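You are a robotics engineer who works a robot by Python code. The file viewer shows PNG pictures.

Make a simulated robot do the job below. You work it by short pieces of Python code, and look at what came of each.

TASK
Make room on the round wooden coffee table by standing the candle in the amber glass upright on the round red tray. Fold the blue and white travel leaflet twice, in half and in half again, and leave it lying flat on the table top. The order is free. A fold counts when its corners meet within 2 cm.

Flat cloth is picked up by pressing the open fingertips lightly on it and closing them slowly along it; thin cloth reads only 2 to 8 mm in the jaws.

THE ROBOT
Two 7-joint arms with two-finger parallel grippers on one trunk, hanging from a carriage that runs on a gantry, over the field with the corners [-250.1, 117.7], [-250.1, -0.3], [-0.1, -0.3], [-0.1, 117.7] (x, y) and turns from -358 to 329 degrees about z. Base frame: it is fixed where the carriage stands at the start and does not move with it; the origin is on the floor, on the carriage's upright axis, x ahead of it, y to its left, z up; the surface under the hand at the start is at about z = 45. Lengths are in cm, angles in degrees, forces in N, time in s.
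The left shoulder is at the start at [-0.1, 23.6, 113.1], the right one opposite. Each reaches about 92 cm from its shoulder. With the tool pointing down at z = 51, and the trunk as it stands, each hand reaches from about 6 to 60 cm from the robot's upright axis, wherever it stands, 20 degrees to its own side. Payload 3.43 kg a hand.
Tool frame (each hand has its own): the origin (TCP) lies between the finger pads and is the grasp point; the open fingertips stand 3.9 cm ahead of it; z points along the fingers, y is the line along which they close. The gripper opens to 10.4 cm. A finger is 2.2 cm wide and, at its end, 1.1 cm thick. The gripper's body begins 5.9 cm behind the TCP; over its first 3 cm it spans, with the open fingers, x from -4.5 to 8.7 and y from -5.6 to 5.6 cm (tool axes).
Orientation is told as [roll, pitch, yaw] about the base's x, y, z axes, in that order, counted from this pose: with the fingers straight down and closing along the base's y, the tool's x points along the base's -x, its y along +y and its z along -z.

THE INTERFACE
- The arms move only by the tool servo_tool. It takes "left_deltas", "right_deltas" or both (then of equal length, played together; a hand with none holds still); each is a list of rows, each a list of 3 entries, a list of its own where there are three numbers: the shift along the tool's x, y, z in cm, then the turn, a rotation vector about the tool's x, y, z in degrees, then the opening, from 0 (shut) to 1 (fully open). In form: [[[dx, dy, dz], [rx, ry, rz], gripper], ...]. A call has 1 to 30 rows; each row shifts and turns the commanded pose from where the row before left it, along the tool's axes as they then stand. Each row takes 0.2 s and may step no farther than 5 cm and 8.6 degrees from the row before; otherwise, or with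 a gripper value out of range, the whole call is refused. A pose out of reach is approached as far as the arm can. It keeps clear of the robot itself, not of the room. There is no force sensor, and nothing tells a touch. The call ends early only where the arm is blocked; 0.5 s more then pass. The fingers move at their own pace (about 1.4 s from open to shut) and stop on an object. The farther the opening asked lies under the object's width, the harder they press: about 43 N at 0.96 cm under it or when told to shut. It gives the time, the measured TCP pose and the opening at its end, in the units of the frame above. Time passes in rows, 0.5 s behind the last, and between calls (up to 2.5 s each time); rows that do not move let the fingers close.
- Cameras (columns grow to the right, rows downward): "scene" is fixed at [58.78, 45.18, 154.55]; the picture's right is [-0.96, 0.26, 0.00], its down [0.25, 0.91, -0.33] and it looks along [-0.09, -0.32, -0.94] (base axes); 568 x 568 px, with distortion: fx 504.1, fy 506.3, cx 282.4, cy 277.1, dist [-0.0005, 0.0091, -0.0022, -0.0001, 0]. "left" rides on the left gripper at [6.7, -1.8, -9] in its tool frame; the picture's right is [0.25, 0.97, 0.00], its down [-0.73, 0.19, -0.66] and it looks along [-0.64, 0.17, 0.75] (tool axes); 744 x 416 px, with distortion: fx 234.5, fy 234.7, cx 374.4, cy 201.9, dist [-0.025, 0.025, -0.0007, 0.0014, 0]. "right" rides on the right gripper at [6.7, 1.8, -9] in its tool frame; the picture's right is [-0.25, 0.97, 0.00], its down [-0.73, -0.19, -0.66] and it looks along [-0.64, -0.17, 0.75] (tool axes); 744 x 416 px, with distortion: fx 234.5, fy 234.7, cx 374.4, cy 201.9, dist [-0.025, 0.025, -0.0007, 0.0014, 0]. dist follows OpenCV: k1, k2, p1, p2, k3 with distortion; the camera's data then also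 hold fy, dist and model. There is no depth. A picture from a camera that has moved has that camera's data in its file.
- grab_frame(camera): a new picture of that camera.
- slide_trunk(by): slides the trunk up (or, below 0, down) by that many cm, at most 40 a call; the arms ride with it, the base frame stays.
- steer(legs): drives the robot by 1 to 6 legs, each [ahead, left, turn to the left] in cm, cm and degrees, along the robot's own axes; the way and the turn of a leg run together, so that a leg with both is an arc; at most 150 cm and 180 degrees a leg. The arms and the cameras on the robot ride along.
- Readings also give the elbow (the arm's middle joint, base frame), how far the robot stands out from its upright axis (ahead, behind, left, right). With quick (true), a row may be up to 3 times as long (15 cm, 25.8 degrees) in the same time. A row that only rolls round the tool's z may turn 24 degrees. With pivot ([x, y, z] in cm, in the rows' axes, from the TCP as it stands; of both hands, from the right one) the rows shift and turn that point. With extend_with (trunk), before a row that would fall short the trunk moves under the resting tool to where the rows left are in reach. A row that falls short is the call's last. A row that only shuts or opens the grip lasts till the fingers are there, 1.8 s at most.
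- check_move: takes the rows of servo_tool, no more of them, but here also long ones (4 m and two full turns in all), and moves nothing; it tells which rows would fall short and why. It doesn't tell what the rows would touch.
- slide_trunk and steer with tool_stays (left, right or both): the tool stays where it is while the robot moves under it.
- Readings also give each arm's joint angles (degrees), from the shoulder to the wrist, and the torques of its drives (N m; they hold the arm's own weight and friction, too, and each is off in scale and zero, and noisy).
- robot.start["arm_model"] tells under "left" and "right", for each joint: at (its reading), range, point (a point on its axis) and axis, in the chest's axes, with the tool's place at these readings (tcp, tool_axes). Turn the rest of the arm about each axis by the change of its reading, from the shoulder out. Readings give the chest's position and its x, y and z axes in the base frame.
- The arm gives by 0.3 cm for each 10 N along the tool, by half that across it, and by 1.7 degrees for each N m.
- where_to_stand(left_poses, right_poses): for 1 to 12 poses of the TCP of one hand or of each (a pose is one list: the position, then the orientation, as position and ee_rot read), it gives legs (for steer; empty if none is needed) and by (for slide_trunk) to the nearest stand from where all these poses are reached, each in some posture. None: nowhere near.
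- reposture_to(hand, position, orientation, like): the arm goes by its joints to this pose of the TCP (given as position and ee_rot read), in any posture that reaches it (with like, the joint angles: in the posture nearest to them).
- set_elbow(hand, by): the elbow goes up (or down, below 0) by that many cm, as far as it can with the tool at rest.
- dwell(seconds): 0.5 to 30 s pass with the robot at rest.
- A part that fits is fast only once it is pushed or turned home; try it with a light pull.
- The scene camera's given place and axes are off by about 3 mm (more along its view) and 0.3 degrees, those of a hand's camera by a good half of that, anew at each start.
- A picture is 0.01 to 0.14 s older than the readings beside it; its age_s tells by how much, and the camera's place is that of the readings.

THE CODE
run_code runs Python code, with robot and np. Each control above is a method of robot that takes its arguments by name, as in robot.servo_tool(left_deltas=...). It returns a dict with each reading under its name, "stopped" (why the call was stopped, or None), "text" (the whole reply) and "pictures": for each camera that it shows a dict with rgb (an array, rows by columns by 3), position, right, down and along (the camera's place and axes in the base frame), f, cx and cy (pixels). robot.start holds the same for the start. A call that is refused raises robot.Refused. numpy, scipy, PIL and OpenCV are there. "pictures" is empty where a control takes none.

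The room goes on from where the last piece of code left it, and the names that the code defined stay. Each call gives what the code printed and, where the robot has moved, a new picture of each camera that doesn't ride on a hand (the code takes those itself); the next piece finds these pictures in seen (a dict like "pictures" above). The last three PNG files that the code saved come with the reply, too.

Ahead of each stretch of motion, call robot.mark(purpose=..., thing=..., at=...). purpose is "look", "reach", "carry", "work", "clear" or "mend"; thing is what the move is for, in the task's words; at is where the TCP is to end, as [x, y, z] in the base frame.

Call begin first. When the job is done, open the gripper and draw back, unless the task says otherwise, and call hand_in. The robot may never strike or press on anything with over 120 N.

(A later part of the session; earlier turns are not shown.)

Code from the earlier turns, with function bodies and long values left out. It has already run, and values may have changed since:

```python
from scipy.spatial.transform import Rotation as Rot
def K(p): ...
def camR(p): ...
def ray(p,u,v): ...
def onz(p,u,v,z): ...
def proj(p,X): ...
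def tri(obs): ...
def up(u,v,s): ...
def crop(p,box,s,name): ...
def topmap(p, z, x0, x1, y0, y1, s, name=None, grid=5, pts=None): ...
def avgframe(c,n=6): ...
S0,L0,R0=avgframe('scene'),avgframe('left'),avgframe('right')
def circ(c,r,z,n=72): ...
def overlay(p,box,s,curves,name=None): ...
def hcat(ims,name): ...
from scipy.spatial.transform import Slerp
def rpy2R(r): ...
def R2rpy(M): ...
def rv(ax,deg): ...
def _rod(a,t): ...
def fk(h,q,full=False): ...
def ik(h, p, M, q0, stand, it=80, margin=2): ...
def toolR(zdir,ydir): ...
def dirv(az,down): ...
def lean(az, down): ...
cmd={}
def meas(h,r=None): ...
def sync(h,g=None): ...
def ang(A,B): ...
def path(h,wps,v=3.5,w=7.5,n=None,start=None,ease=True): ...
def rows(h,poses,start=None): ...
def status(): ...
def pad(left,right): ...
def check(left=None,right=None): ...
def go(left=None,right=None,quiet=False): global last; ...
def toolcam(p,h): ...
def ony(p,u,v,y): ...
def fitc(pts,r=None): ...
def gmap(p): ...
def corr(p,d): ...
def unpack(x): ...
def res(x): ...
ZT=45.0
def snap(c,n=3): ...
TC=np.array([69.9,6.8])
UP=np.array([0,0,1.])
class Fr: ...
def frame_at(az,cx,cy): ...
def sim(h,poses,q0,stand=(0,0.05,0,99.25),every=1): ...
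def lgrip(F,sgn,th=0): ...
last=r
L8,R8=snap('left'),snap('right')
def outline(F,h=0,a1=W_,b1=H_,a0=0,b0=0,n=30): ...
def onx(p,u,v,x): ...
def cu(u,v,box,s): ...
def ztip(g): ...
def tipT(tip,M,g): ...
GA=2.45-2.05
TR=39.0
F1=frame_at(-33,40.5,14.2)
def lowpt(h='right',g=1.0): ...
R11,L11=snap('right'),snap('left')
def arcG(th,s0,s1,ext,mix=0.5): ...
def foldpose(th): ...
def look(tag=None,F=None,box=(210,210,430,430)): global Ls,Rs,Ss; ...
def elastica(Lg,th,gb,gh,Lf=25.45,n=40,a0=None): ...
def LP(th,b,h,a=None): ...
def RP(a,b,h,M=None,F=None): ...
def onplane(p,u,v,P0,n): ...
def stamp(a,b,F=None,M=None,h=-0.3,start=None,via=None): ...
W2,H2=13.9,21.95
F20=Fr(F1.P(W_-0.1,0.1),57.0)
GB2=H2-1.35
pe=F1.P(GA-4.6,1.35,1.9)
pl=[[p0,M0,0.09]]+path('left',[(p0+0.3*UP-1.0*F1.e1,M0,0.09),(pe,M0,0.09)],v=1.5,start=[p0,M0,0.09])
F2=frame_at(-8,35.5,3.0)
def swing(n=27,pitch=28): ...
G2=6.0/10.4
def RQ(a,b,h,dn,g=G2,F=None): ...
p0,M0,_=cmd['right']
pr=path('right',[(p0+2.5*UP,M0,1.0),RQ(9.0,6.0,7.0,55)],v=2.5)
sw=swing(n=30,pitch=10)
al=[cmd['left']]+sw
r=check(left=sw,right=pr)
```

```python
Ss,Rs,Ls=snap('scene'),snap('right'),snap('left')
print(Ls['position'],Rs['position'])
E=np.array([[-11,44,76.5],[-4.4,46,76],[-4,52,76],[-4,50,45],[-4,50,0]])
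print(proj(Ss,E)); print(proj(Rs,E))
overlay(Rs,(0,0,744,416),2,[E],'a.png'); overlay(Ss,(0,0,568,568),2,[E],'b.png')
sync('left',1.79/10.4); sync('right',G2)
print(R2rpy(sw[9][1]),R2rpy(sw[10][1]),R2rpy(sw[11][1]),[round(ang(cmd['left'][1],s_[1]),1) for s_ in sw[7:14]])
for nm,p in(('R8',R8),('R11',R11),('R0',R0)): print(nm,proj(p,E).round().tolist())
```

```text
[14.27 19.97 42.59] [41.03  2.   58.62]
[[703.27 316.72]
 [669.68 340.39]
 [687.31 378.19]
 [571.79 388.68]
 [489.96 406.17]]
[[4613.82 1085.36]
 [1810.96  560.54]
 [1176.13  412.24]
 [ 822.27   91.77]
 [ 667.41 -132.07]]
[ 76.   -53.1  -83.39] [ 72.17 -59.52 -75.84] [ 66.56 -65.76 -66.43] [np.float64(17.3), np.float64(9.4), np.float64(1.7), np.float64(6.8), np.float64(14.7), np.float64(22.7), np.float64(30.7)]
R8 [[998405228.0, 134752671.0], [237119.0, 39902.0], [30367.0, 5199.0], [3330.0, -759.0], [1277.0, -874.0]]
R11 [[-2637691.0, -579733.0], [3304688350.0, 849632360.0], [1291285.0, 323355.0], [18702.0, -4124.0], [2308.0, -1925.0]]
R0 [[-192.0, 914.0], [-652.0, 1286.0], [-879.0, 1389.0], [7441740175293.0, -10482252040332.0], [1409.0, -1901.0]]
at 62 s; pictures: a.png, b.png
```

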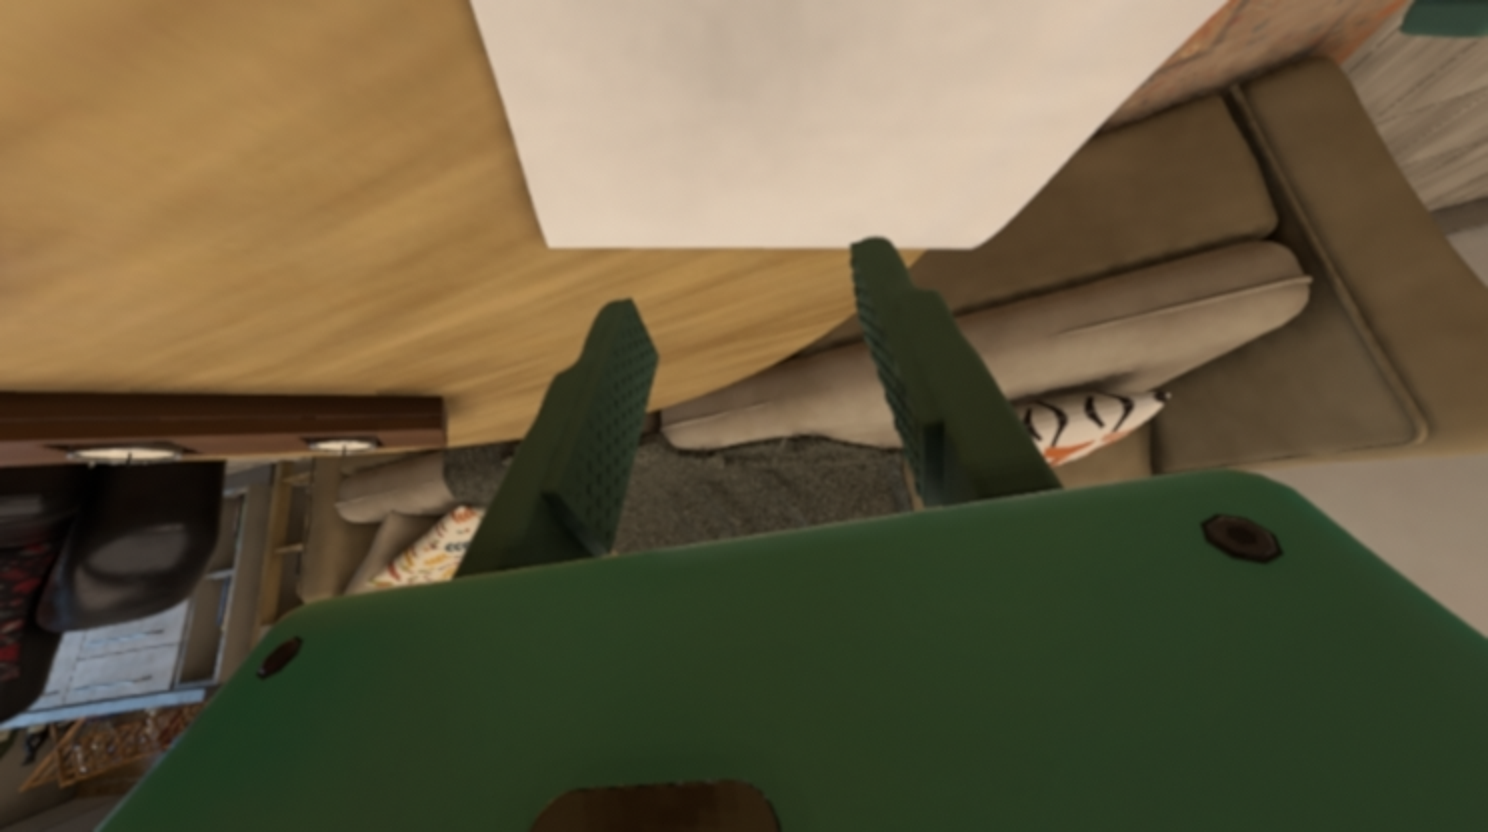

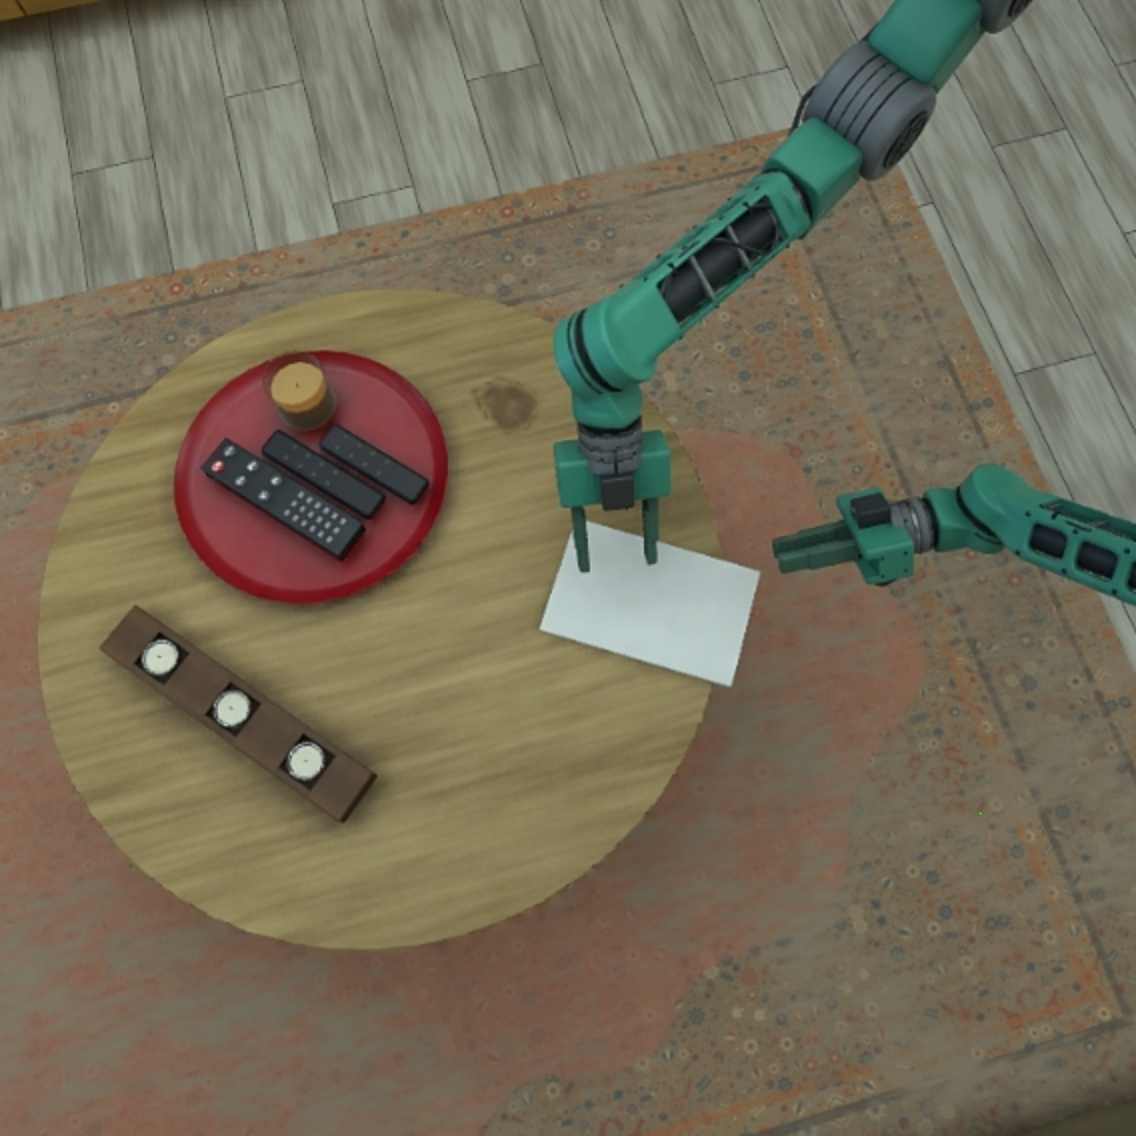

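```python
print(cmd['left'][0]+cmd['left'][1]@[6.7,-1.8,-9])
pl=path('left',[(sw[11][0]+[0.5,0,0],sw[11][1],sw[11][2])],n=4,ease=False)+[[s_[0]+np.array([0.5,0,0])*max(0,1-i/6),s_[1],s_[2]] for i,s_ in enumerate(sw[12:])]
sim('left',pl,last['left_joint angles'],every=3)
r=check(left=pl)
robot.mark(purpose='reach',thing='travel leaflet',at=F20.P(GA,GB2,0.1).round(1).tolist())
go(left=pl)
Ls,Rs,Ss=snap('left'),snap('right'),snap('scene'); cv=[outline(F20,0.2,W2,H2)]
overlay(Ls,(186,0,558,300),4,cv+[circ(TC,TR,ZT,720)],'b.png'); topmap(Ss,ZT,15,65,-5,40,22,'c.png',pts=cv[0])
```

```text
[14.41 20.14 43.23]
0 [23.9 17.1 48.7] [ -64.  -55.    8.  102.   59.   73. -106.] 0.0
3 [23.5 17.2 49.1] [ -72.  -55.    9.  104.   65.   85. -106.] 0.0
6 [23.4 15.9 49.1] [-77. -48.  10. 101.  67. 102. -97.] 0.0
9 [23.6 14.8 48.7] [-77. -41.  10.  96.  64. 115. -84.] 0.0
12 [24.2 13.8 48. ] [-74. -32.   9.  89.  59. 126. -70.] 0.0
15 [25.2 13.1 47.1] [-69. -22.   8.  80.  52. 137. -55.] 0.0
18 [26.3 12.7 45.9] [-65. -11.   5.  69.  44. 148. -40.] 0.0
21 [26.9 12.7 45.3] [-62.  -6.   4.  63.  39. 155. -33.] 0.0
every row is in reach
left pos [26.58 12.9  45.25] err [-0.33  0.24 -0.05] rot err [0.03 0.22 0.  ] open 3.06 q [-62.5, -7.6, 5.4, 63.9, 38.4, 155.6, -35.2] tau [-0.28, 7.61, 9.48, 7.39, -1.08, -0.54, -0.01]
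right pos [43.74 12.48 54.94] err [-0.4   0.39 -0.14] rot err [0.22 0.13 0.02] open 6.05 q [-29.5, -9.3, 48.9, 55.9, 54.2, -88.3, -28.9] tau [-0.01, 11.64, 20.92, 13.11, 0.73, 0.59, -0.05]
t 66.9 chest [-0.11, 0.02, 98.76] stopped None
at 67 s; pictures: scene, b.png, c.png
```

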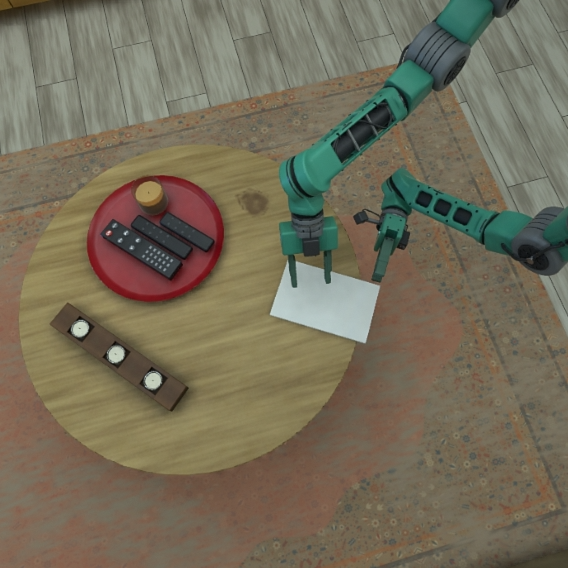

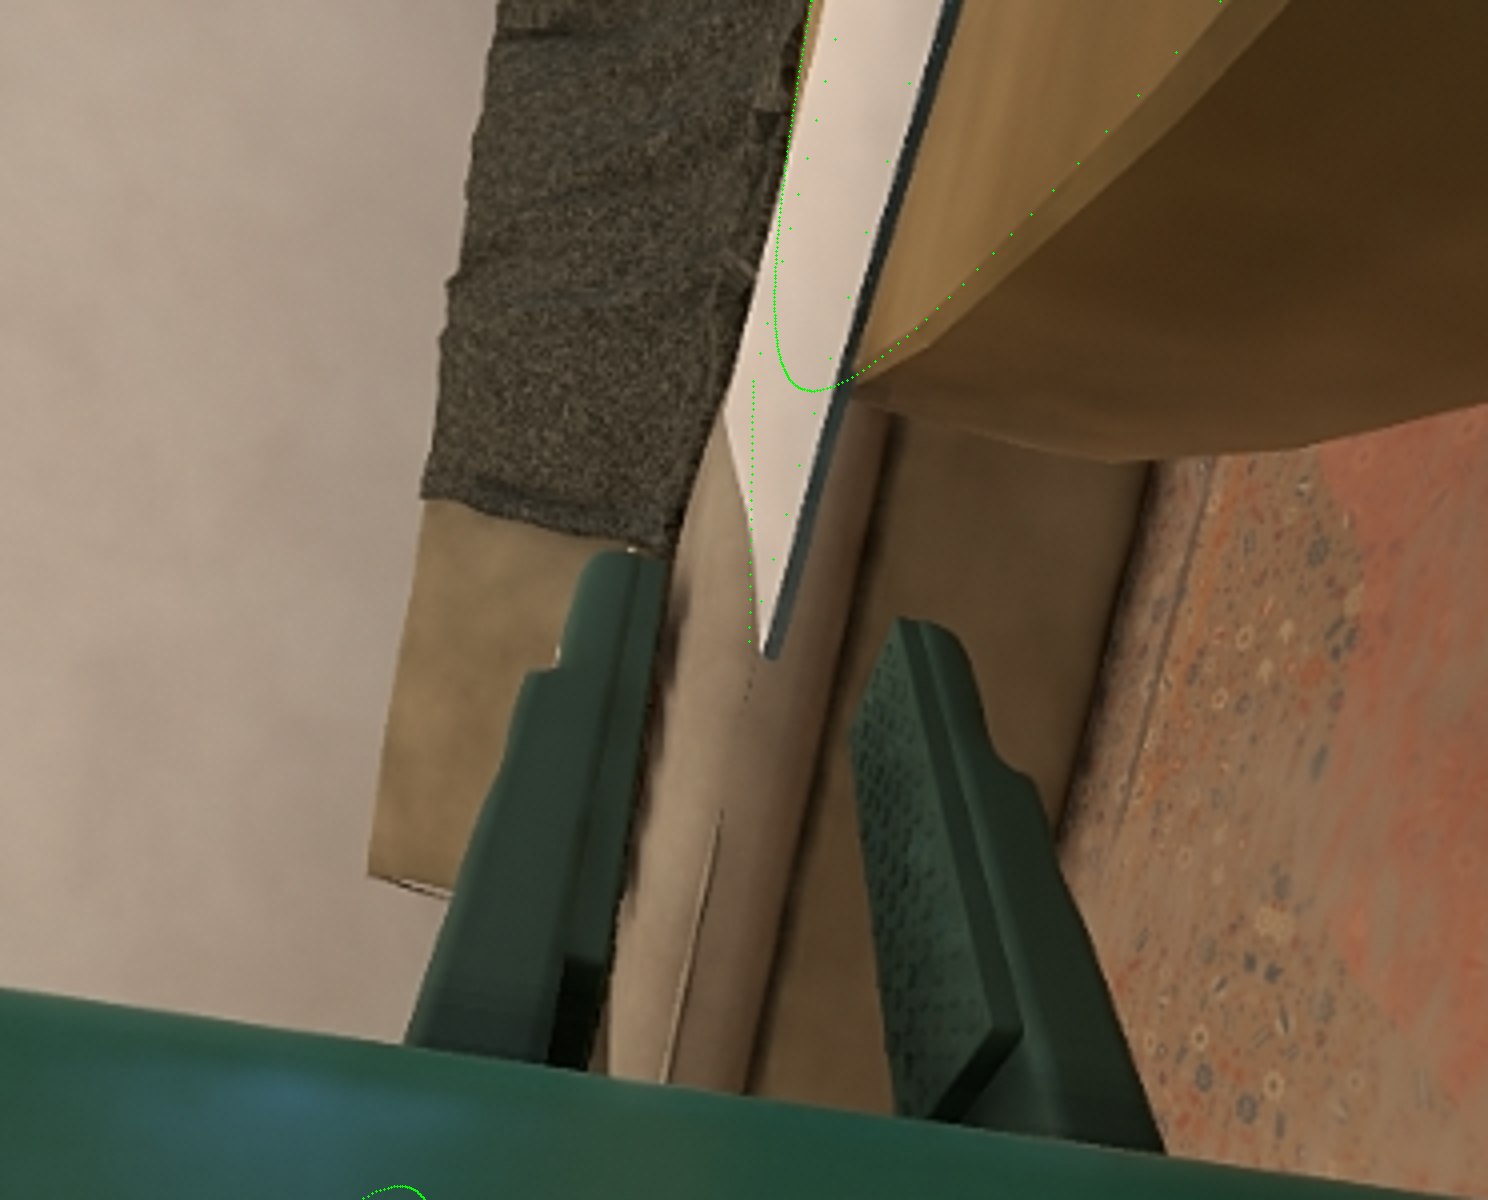

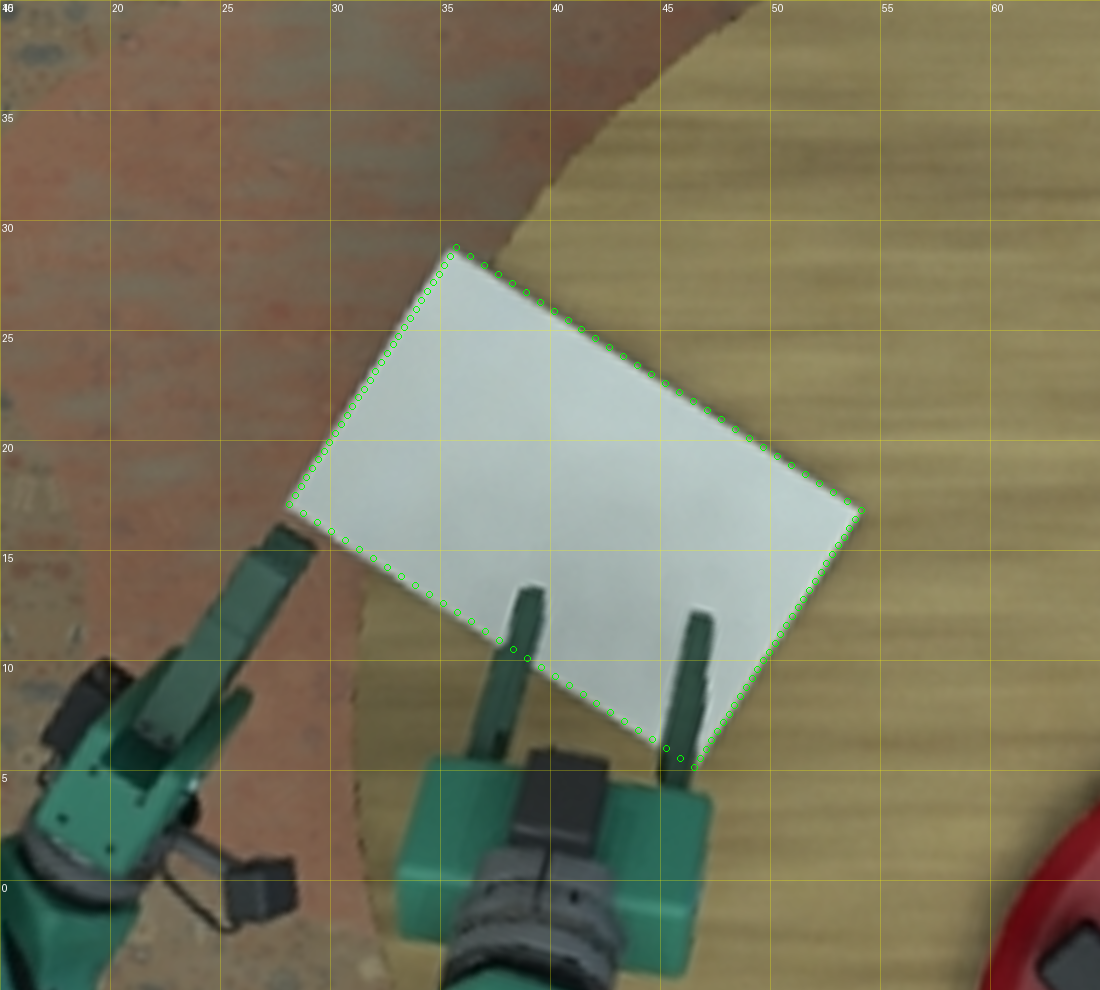

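```python
sync('left',0.3); sync('right',G2); cmd['right'][0]=cmd['right'][0]+[0.1,0,0.08]
def LP2(F,th,b,h,pitch=0,a=2.45,g=0.0):
    M=rv(F.e2,pitch)@lgrip(F,-1,th); return (F.P(a,b,h)-2.05*M[:,2],M,g)
BODY=np.array([[x,y,z] for x in(-3,3) for y in(-5.6,5.6) for z in(-5.9,-11)]+[[x,y,z] for x in(5.4,8.9) for y in(-3.8,-0.2) for z in(-8,-12)]+[[x,y,z] for x in(-4.5,4.5) for y in(-4.5,4.5) for z in(-14,-21)])
FING=np.array([[x,y,z] for x in(-1.1,1.1) for y,z in((1.25,2.05),(-1.25,2.05),(1.65,-1.4),(-1.65,-1.4),(2.0,-5.5),(-2.0,-5.5))])
def clr(pose,pts):
    X=pose[0]+pts@pose[1].T; rr=np.hypot(*(X[:,:2]-TC).T)-39.3; dz=X[:,2]-ZT
    return round(float(np.where((rr>0)&(dz>0),np.hypot(rr,dz),np.maximum(rr,dz)).min()),1)
gp_=LP2(F20,0,GB2,0.1,6)
pl=path('left',[(gp_[0],gp_[1],0.15)],n=6); pl=pl+[list(gp_)]
print([(clr(p,BODY),clr(p,FING)) for p in pl])
Fa=Fr(F20.P(0,H2)+[-0.2,1.0,0]-H2*dirv(49+90,0),49)
Fb=Fr(np.array([31.6,24.3,ZT])-H2*dirv(22+90,0),22)
dr=path('left',[LP2(Fa,0,GB2,1.6,5),LP2(Fb,0,GB2,1.8,2),LP2(F2,0,GB2,1.7,0)],v=2.0,w=5,start=list(gp_))
print([(clr(p,BODY),clr(p,FING)) for p in dr])
sim('left',pl+dr,last['left_joint angles'],every=3)
go(left=pl)
Ls,Ss=snap('left'),snap('scene')
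overlay(Ls,(186,0,558,300),4,cv,'b.png'); topmap(Ss,ZT,15,65,-5,40,22,'c.png',pts=cv[0])
```

```text
[(1.1, 2.4), (0.8, 2.0), (0.9, 1.6), (1.1, 1.2), (1.3, 0.8), (1.3, 0.6), (1.3, 0.6)]
[(1.5, 0.7), (2.1, 0.8), (2.7, 0.9), (2.7, 1.0), (2.8, 0.8), (3.0, 0.6), (3.1, 0.5), (3.2, 0.5), (3.4, 0.5), (3.7, 0.6), (4.0, 0.6), (4.2, 0.5), (4.3, 0.5), (4.3, 0.5), (4.2, 0.5), (4.2, 0.5), (4.2, 0.5)]
0 [26.9 13.3 45.3] [-62.  -7.   5.  64.  41. 153. -32.] 0.0
3 [28.6 15.6 45.3] [-57. -11.   5.  70.  51. 141. -25.] 0.0
6 [29.5 16.7 45.3] [-54. -12.   5.  73.  54. 135. -22.] 0.0
9 [29.3 17.4 46.7] [-56. -19.   5.  80.  56. 127. -20.] 0.0
12 [30.3 20.  46.9] [-51. -28.   4.  87.  59. 104.  -5.] 0.0
15 [32.4 23.1 46.9] [-34. -35.   2.  92.  53.  71.  15.] 0.0
18 [34.6 25.9 46.8] [ -4. -36.  -1.  94.  12.  39.  62.] 0.0
21 [37.  28.5 46.7] [ 23. -31.  -0.  90. -58.  47. 116.] 0.0
23 [37.6 29.1 46.7] [ 27. -29.   0.  88. -68.  53. 121.] 0.0
left pos [29.4  16.71 45.22] err [-0.13  0.01 -0.09] rot err [ 0.11 -0.19 -0.1 ] open 0.15 q [-54.3, -13.1, 5.3, 73.2, 54.0, 135.4, -22.7] tau [-0.38, 6.51, 9.08, 7.9, -1.18, -0.35, -0.01]
right pos [43.74 12.49 54.94] err [-0.1   0.01 -0.08] rot err [0. 0. 0.] open 6.05 q [-29.5, -9.3, 48.9, 55.9, 54.2, -88.3, -28.9] tau [0.09, 11.84, 20.74, 13.49, 0.67, 0.6, -0.01]
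t 69.6 chest [-0.11, 0.02, 98.76] stopped None
at 70 s; pictures: scene, b.png, c.png
```

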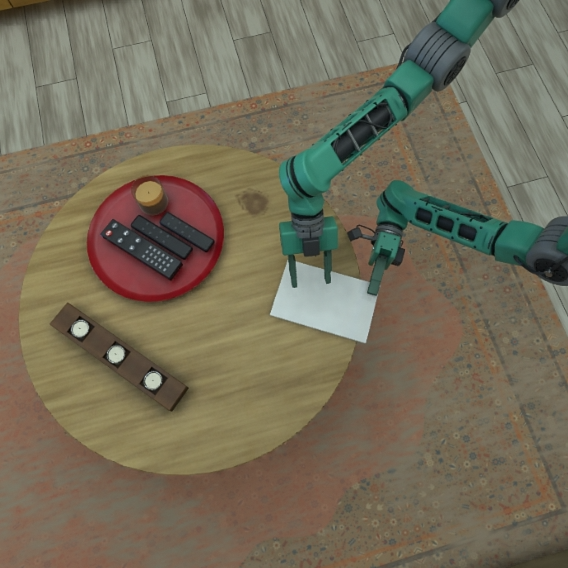

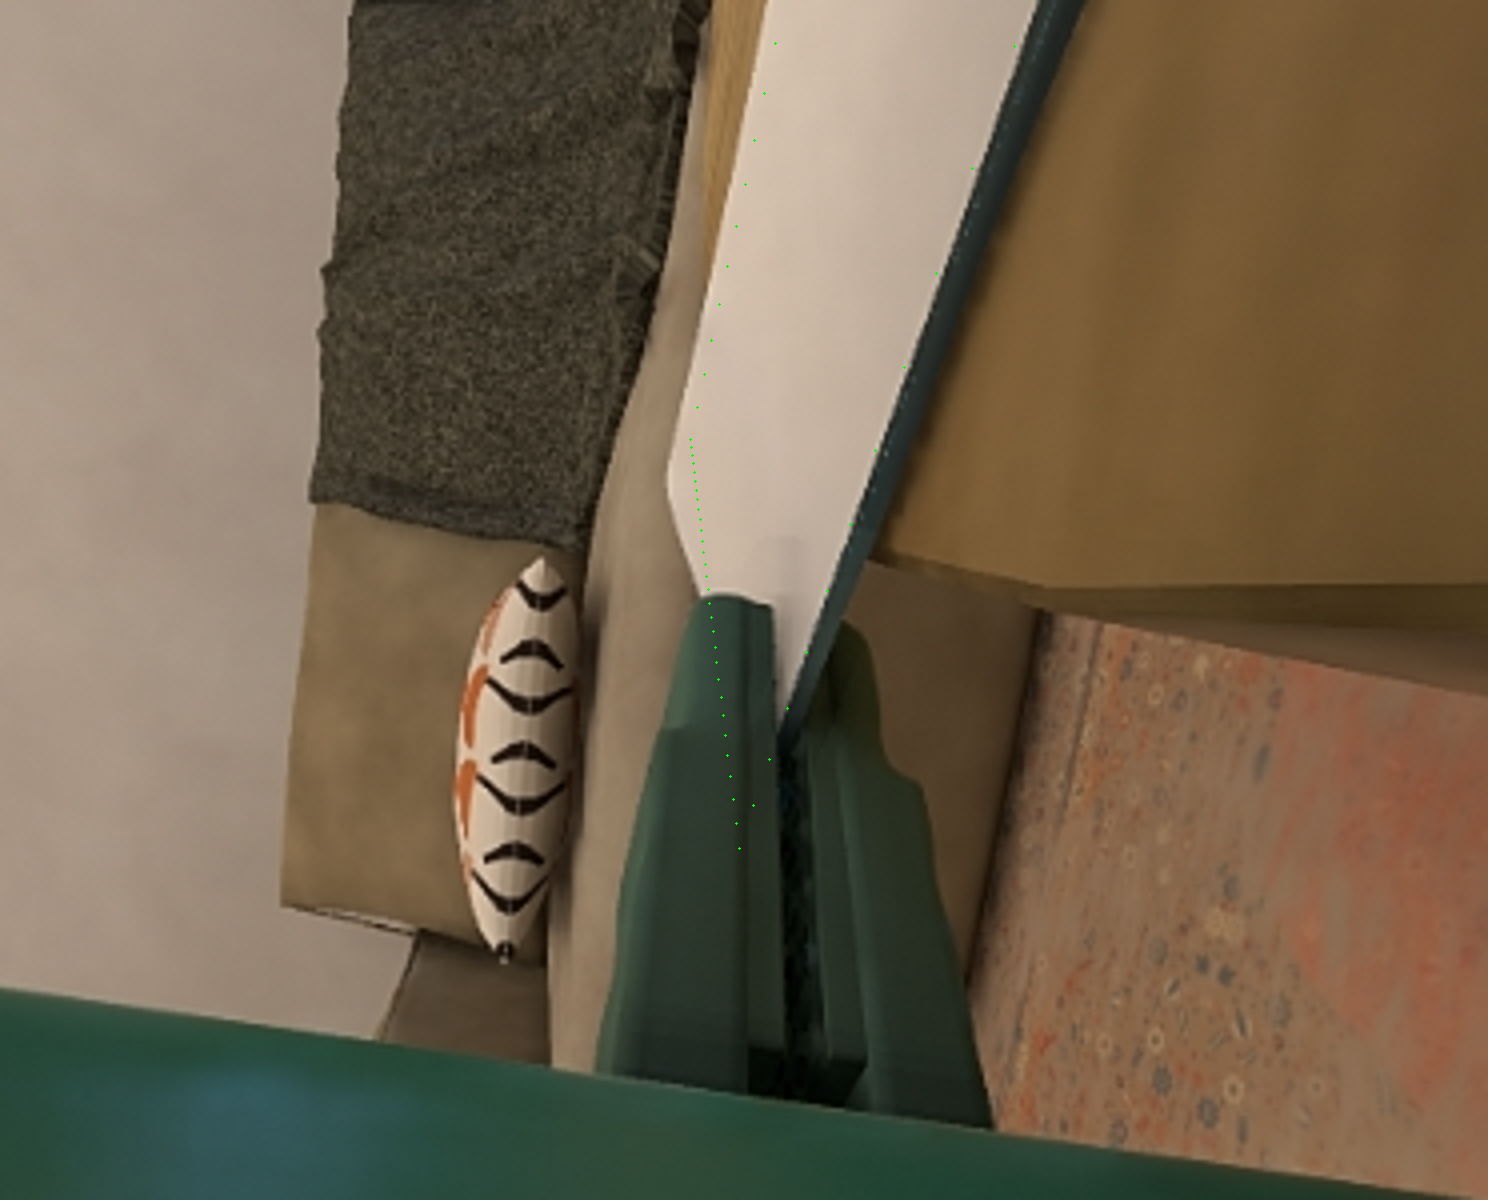

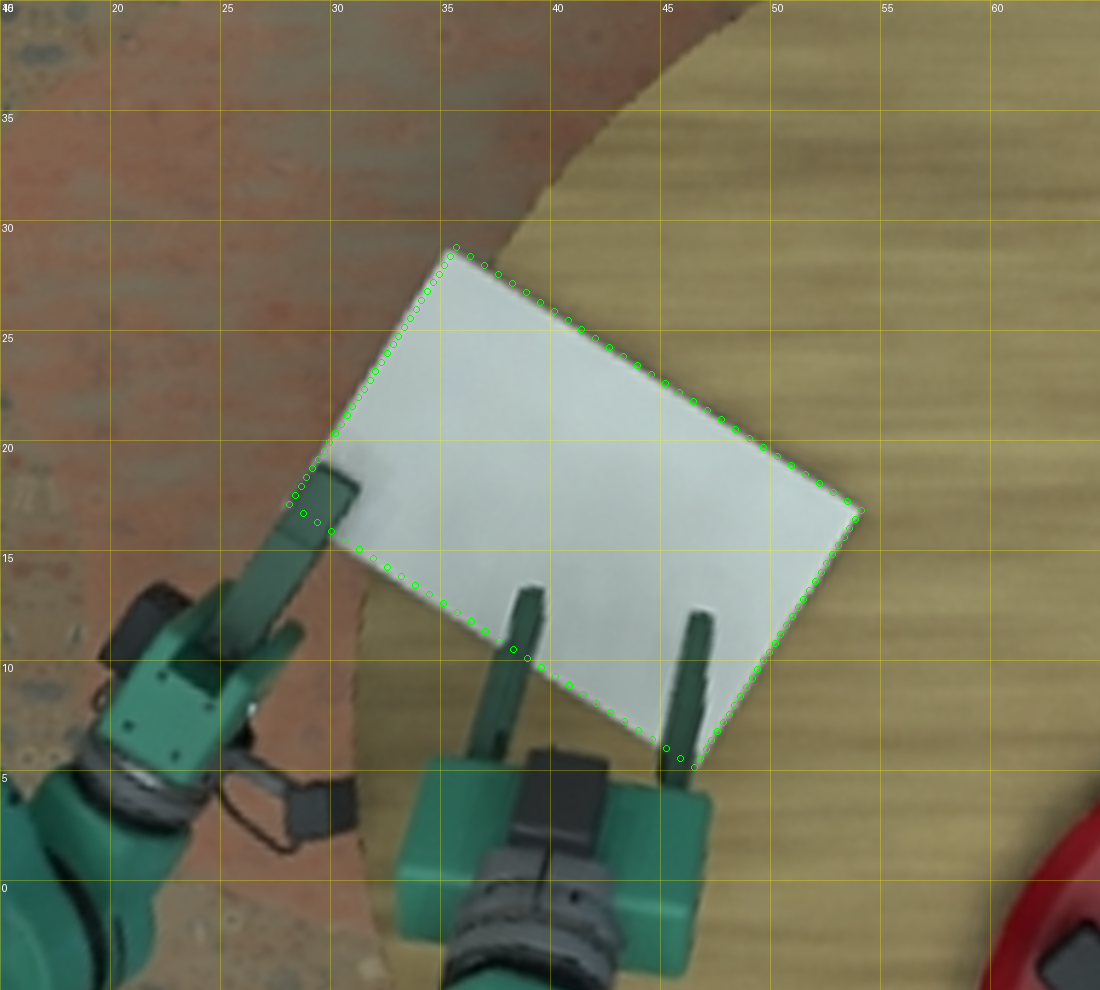

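```python
def retime(h,dense,jmax=9.0,v=3.0,w=7.5,q0=None,start=None):
    al=[start or cmd[h]]+dense; q=np.array(q0 if q0 is not None else last[h+'_joint angles'],float); ch=last['chest position']; st=(ch[0],ch[1],0,ch[2])
    q,_=ik(h,al[0][0],al[0][1],q,st); c=[0]; worst=0
    for i in range(1,len(al)):
        q2,e=ik(h,al[i][0],al[i][1],q,st); worst=max(worst,e)
        c.append(c[-1]+max(np.abs(q2-q).max()/jmax,np.linalg.norm(al[i][0]-al[i-1][0])/v,ang(al[i][1],al[i-1][1])/w,1e-4)); q=q2
    c=np.array(c); N=int(np.ceil(c[-1]))+2; a=min(0.3,1.5/N); u=np.arange(1,N+1)/N
    u=np.where(u<a,u*u/(2*a*(1-a)),np.where(u>1-a,1-(1-u)**2/(2*a*(1-a)),(u-a/2)/(1-a))); t=np.clip(u*c[-1],0,c[-1])
    Ps=np.array([x[0] for x in al]); fr=Slerp(c,Rot.from_matrix(np.array([x[1] for x in al]))); G=[x[2] for x in al]
    print('retime',N,'rows, worst ik',round(worst,2),'end q',q.round())
    return [[np.array([np.interp(x,c,Ps[:,k]) for k in range(3)]),fr(x).as_matrix(),float(np.interp(x,c,G))] for x in t]
dense=path('left',[LP2(Fa,0,GB2,1.6,5),LP2(Fb,0,GB2,1.8,2),LP2(F2,0,GB2,1.8,0)],n=100,ease=False)
dr=retime('left',dense,jmax=10,v=2.0,w=5)
check(left=dr)
robot.mark(purpose='work',thing='travel leaflet',at=dr[-1][0].round(1).tolist())
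go(left=dr)
def look2(F,box=(210,210,430,430),a1=W2,b1=H2):
    global Ls,Rs,Ss
    Ls,Rs,Ss=snap('left'),snap('right'),snap('scene'); cv=[outline(F,0.2,a1,b1)]
    overlay(Rs,(0,0,744,330),2,cv,'a.png'); overlay(Ls,(0,0,744,330),2,cv,'b.png'); overlay(Ss,box,5,cv,'c.png')
look2(F2)
```

```text
retime 23 rows, worst ik 0.02 end q [ 27. -30.   2.  88. -69.  52. 122.]
every row is in reach
left pos [37.57 29.04 46.6 ] err [-0.02 -0.07 -0.2 ] rot err [-0.17  0.23  0.1 ] open 0.15 q [27.1, -30.2, 2.2, 88.2, -68.6, 51.9, 121.7] tau [-1.03, 1.76, 7.49, 8.86, 0.62, 0.9, -0.06]
right pos [43.71 12.48 54.93] err [-0.13  0.   -0.09] rot err [0. 0. 0.] open 6.05 q [-29.5, -9.3, 48.9, 55.9, 54.2, -88.3, -28.9] tau [-0.1, 12.09, 20.41, 13.69, 0.73, 0.52, -0.03]
t 74.7 chest [-0.13, 0.02, 98.76] stopped None
at 75 s; pictures: scene, a.png, b.png, c.png
```

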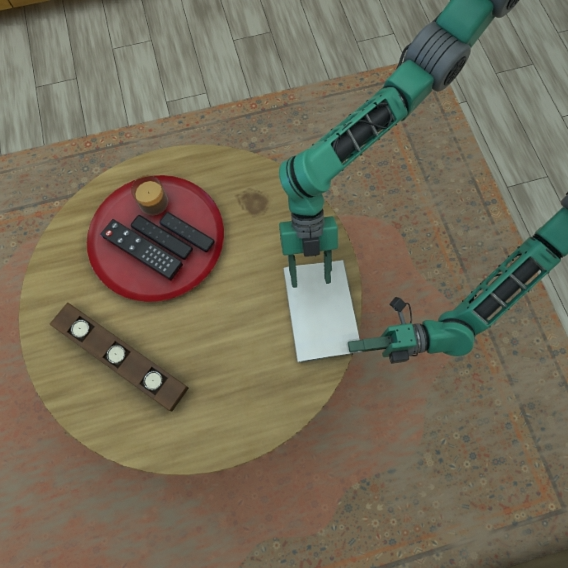

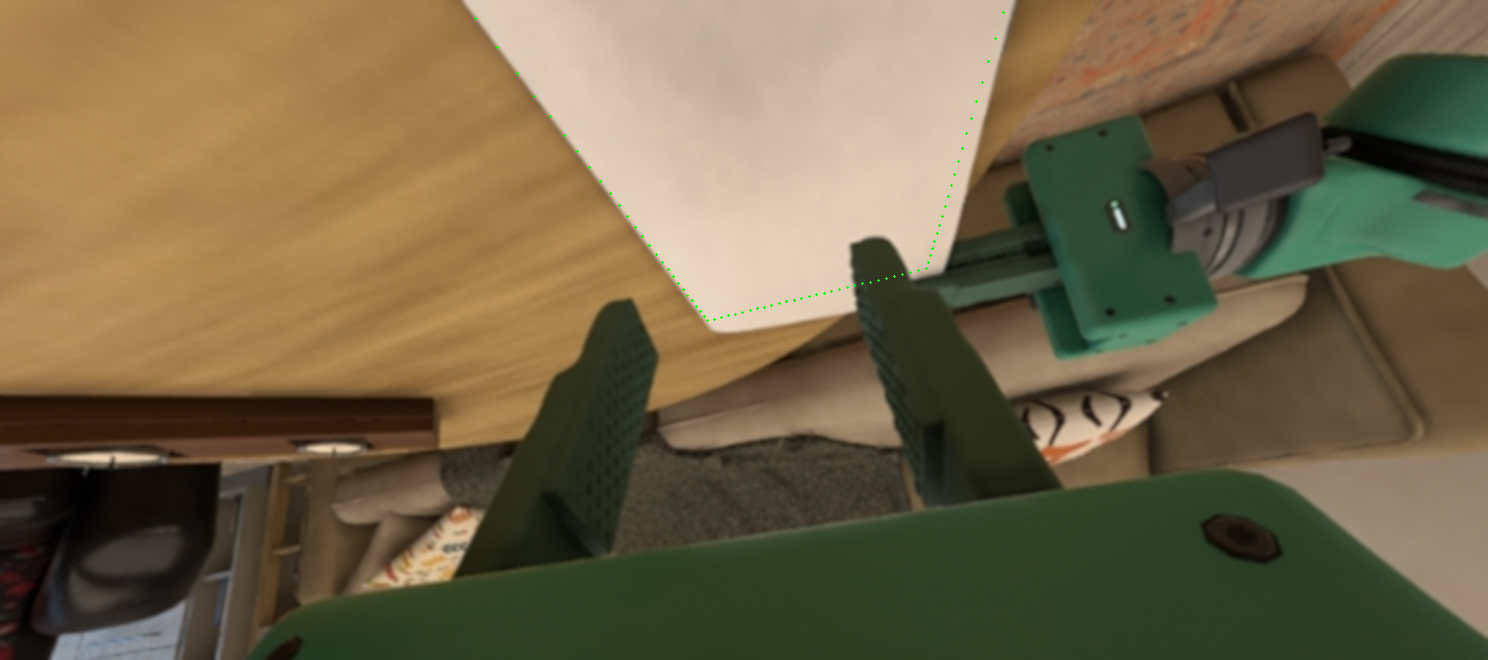

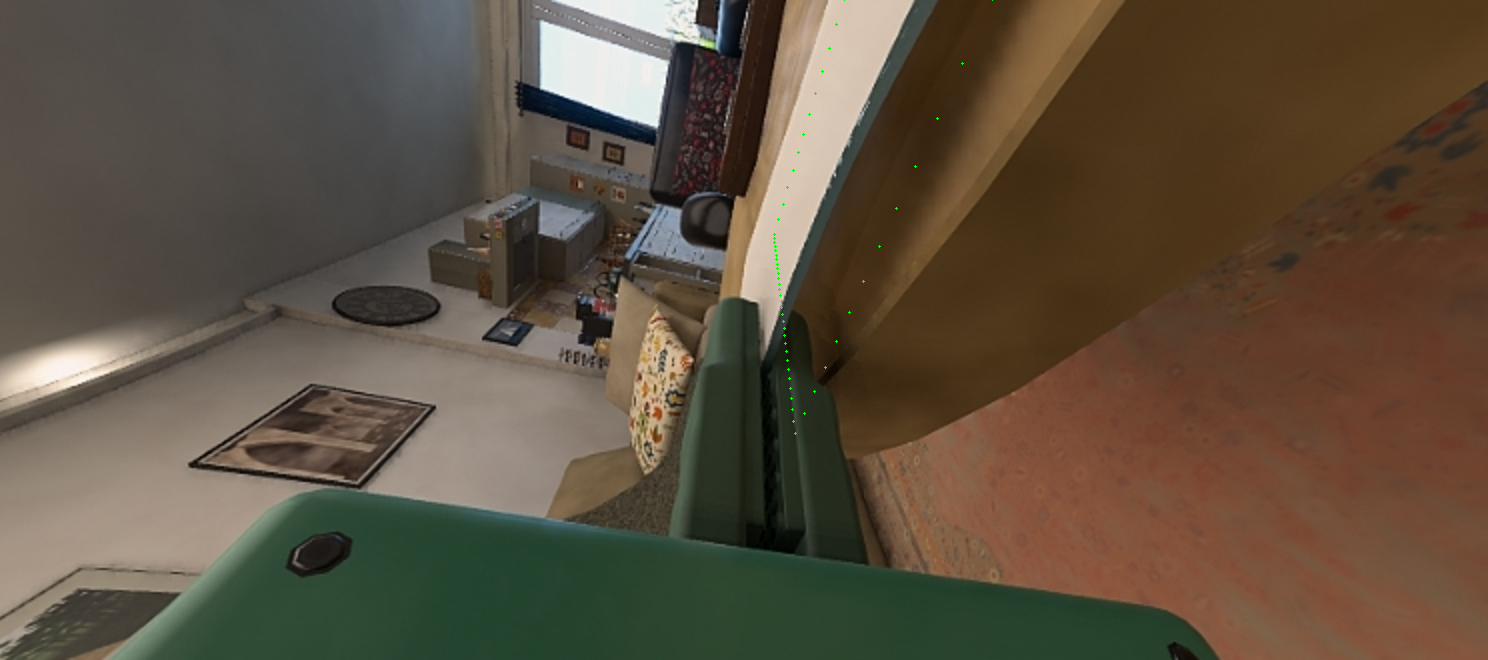

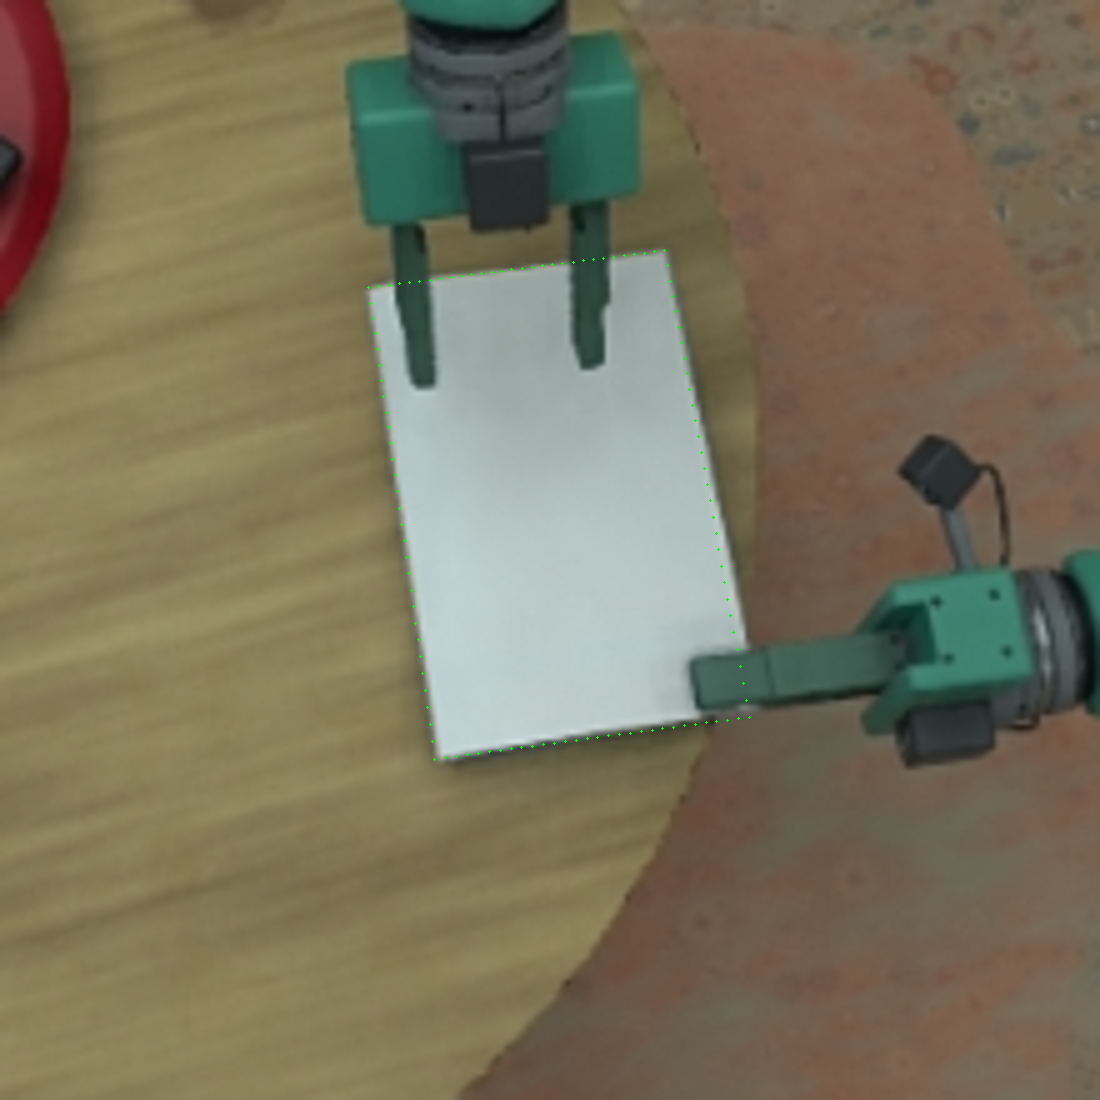

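```python
def hn(Lg,th,gb,gh,Lf=19.5):
    t=np.radians(th); n=36; ds=Lf/n
    a0=np.interp(np.arange(n)*ds,[0,7,15,Lf],[0,0,min(t,np.pi),t])
    e0,a,(x,z)=elastica(Lg,th,gb,gh,Lf,n,a0); e1_=elastica(Lg,th,gb+.05,gh,Lf,n,a)[0]; e2_=elastica(Lg,th,gb,gh+.05,Lf,n,a)[0]
    Hh=(e1_-e0)/.05; N=Lf-(e2_-e0)/.05; k=np.diff(a)/ds
    return 'H/N %.2f N %.0f top %.1f nose %.1f lift-off %.1f kmax %.2f at s=%.1f'%(Hh/N,N,z.max(),x.max(),x[z<0.03].max() if (z<0.03).any() else 0,k.max(),(k.argmax()+1)*ds)
for pose in[(30,19.7,4.0),(60,17.6,6.9),(90,14.6,8.7),(120,11.2,9.0),(140,8.6,8.4),(160,6.2,7.2),(180,3.8,5.6),(190,3.8,4.6),(195,1.35,5),(195,1.35,4),(195,1.35,3),(185,1.35,2.3)]:
    print(pose,hn(10,*pose))
```

```text
(30, 19.7, 4.0) H/N -1.83 N 30 top 3.4 nose 18.7 lift-off 9.2 kmax 0.08 at s=13.0
(60, 17.6, 6.9) H/N -1.14 N 39 top 5.9 nose 17.0 lift-off 8.1 kmax 0.13 at s=13.0
(90, 14.6, 8.7) H/N -0.76 N 51 top 7.6 nose 14.6 lift-off 8.1 kmax 0.19 at s=13.0
(120, 11.2, 9.0) H/N -0.49 N 69 top 8.0 nose 13.1 lift-off 8.1 kmax 0.26 at s=13.0
(140, 8.6, 8.4) H/N -0.34 N 86 top 7.7 nose 12.3 lift-off 8.1 kmax 0.33 at s=13.0
(160, 6.2, 7.2) H/N -0.17 N 98 top 6.8 nose 11.6 lift-off 7.6 kmax 0.38 at s=12.5
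(180, 3.8, 5.6) H/N -0.02 N 99 top 5.6 nose 10.7 lift-off 7.0 kmax 0.42 at s=11.9
(190, 3.8, 4.6) H/N 0.06 N 103 top 5.2 nose 10.8 lift-off 7.0 kmax 0.45 at s=12.5
(195, 1.35, 5) H/N 0.07 N 77 top 6.0 nose 9.3 lift-off 5.4 kmax 0.39 at s=11.4
(195, 1.35, 4) H/N 0.11 N 92 top 5.3 nose 9.5 lift-off 6.0 kmax 0.44 at s=11.4
(195, 1.35, 3) H/N 0.16 N 107 top 4.8 nose 9.6 lift-off 6.0 kmax 0.49 at s=11.4
(185, 1.35, 2.3) H/N 0.20 N 133 top 4.2 nose 9.7 lift-off 6.5 kmax 0.56 at s=11.4
at 75 s; pictures: none, as the robot has not moved
```

```python
pr=path('right',[RQ(9.3,5.7,1.5,45)],v=2.5,ease=False)+[list(RQ(9.3,5.7,h,45)) for h in(0.7,0.2,-0.05)]
print([clr(p,BODY*[1,-1,1]) for p in pr]); check(right=pr)
robot.mark(purpose='reach',thing='travel leaflet',at=pr[-1][0].round(1).tolist())
go(right=pr); print([F2.loc(x) for x in lowpt(g=G2)])
SM=H2/2
def sym(th,l,sm=None):
    sm=sm or SM; t=np.radians(max(th,1e-3)); R=2*l/t; ext=GB2-(sm+l)
    return sm-l+R*np.sin(t)+ext*np.cos(t), R*(1-np.cos(t))+ext*np.sin(t)+0.1
for th in(10,20,30,45,60,75,90,120): print(th,np.round(sym(th,4.2,SM+0.3),2))
```

```text
[8.9, 6.4, 3.8, 3.0, 2.5, 2.3]
every row is in reach
left pos [37.6  29.02 46.63] err [ 0.01 -0.09 -0.17] rot err [-0.17  0.23  0.1 ] open 0.15 q [27.1, -30.2, 2.2, 88.2, -68.5, 51.9, 121.6] tau [-0.67, 2.77, 7.23, 8.68, 0.64, 1.03, -0.01]
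right pos [44.05 11.64 48.07] err [-0.08 -0.07  0.14] rot err [ 0.09 -0.08 -0.07] open 5.98 q [-25.6, -7.3, 38.8, 52.4, 62.2, -73.4, -48.8] tau [0.45, 10.47, 17.52, 11.38, 0.61, 0.36, -0.07]
t 76.2 chest [-0.11, 0.02, 98.77] stopped None
[array([12.73,  7.18,  1.65]), array([5.73, 7.18, 1.64]), array([12.73,  5.62,  0.09]), array([5.73, 5.63, 0.09])]
10 [20.48  1.72]
20 [20.12  3.3 ]
30 [19.53  4.81]
45 [18.26  6.86]
60 [16.58  8.55]
75 [14.6   9.81]
90 [12.42 10.57]
120 [ 7.99 10.55]
at 76 s; pictures: scene
```

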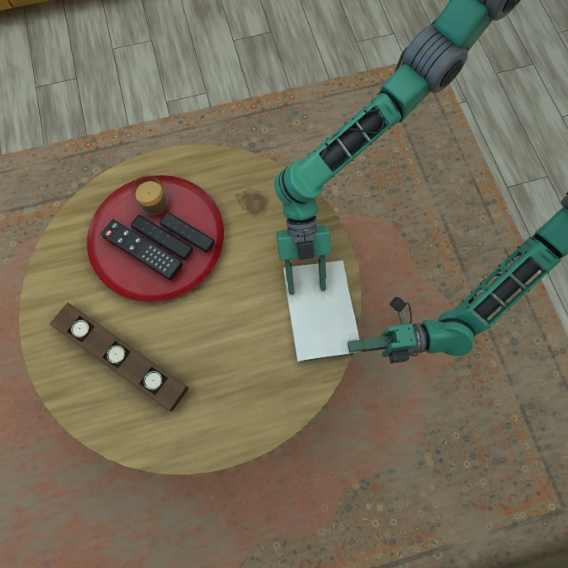

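```python
assert last['stopped'] is None and abs(lowpt(g=G2)[:,2].min()-ZT)<0.45
dense=[list(LP2(F2,th,sym(th,4.2,SM+0.3)[0]-0.1*max(0,1-th/25),max(sym(th,4.2,SM+0.3)[1],1.8+th*0.08))) for th in np.arange(1,81,1.)]
pl=retime('left',dense,jmax=10,w=7)
print([(clr(p,BODY),clr(p,FING)) for p in pl]); check(left=pl)
robot.mark(purpose='work',thing='travel leaflet',at=LP2(F2,180,1.35,2.3)[0].round(1).tolist())
go(left=pl); look2(F2)
```

```text
retime 14 rows, worst ik 0.01 end q [  7. -41.   1. 110. -45.  29.  37.]
[(4.3, 0.7), (4.5, 1.0), (4.6, 1.4), (4.7, 1.7), (4.7, 2.6), (4.7, 3.5), (4.7, 4.3), (4.8, 5.2), (4.8, 6.0), (4.8, 6.8), (4.9, 7.5), (4.7, 8.1), (4.7, 8.6), (4.6, 8.7)]
every row is in reach
left pos [36.95 22.2  55.34] err [ 0.29 -0.27  0.22] rot err [-0.2   0.05 -0.3 ] open 0.15 q [7.3, -42.0, 2.1, 109.4, -46.4, 29.6, 38.6] tau [-1.39, -2.0, 7.49, 10.1, 0.15, 1.11, 0.02]
right pos [44.32 11.39 48.14] err [ 0.19 -0.32  0.21] rot err [-0.  0. -0.] open 5.98 q [-25.6, -7.3, 38.8, 52.4, 62.2, -73.4, -48.8] tau [-0.51, 10.01, 16.95, 11.08, 0.42, 0.24, 0.04]
t 79.6 chest [0.19, -0.11, 98.96] stopped None
at 80 s; pictures: scene, a.png, b.png, c.png
```

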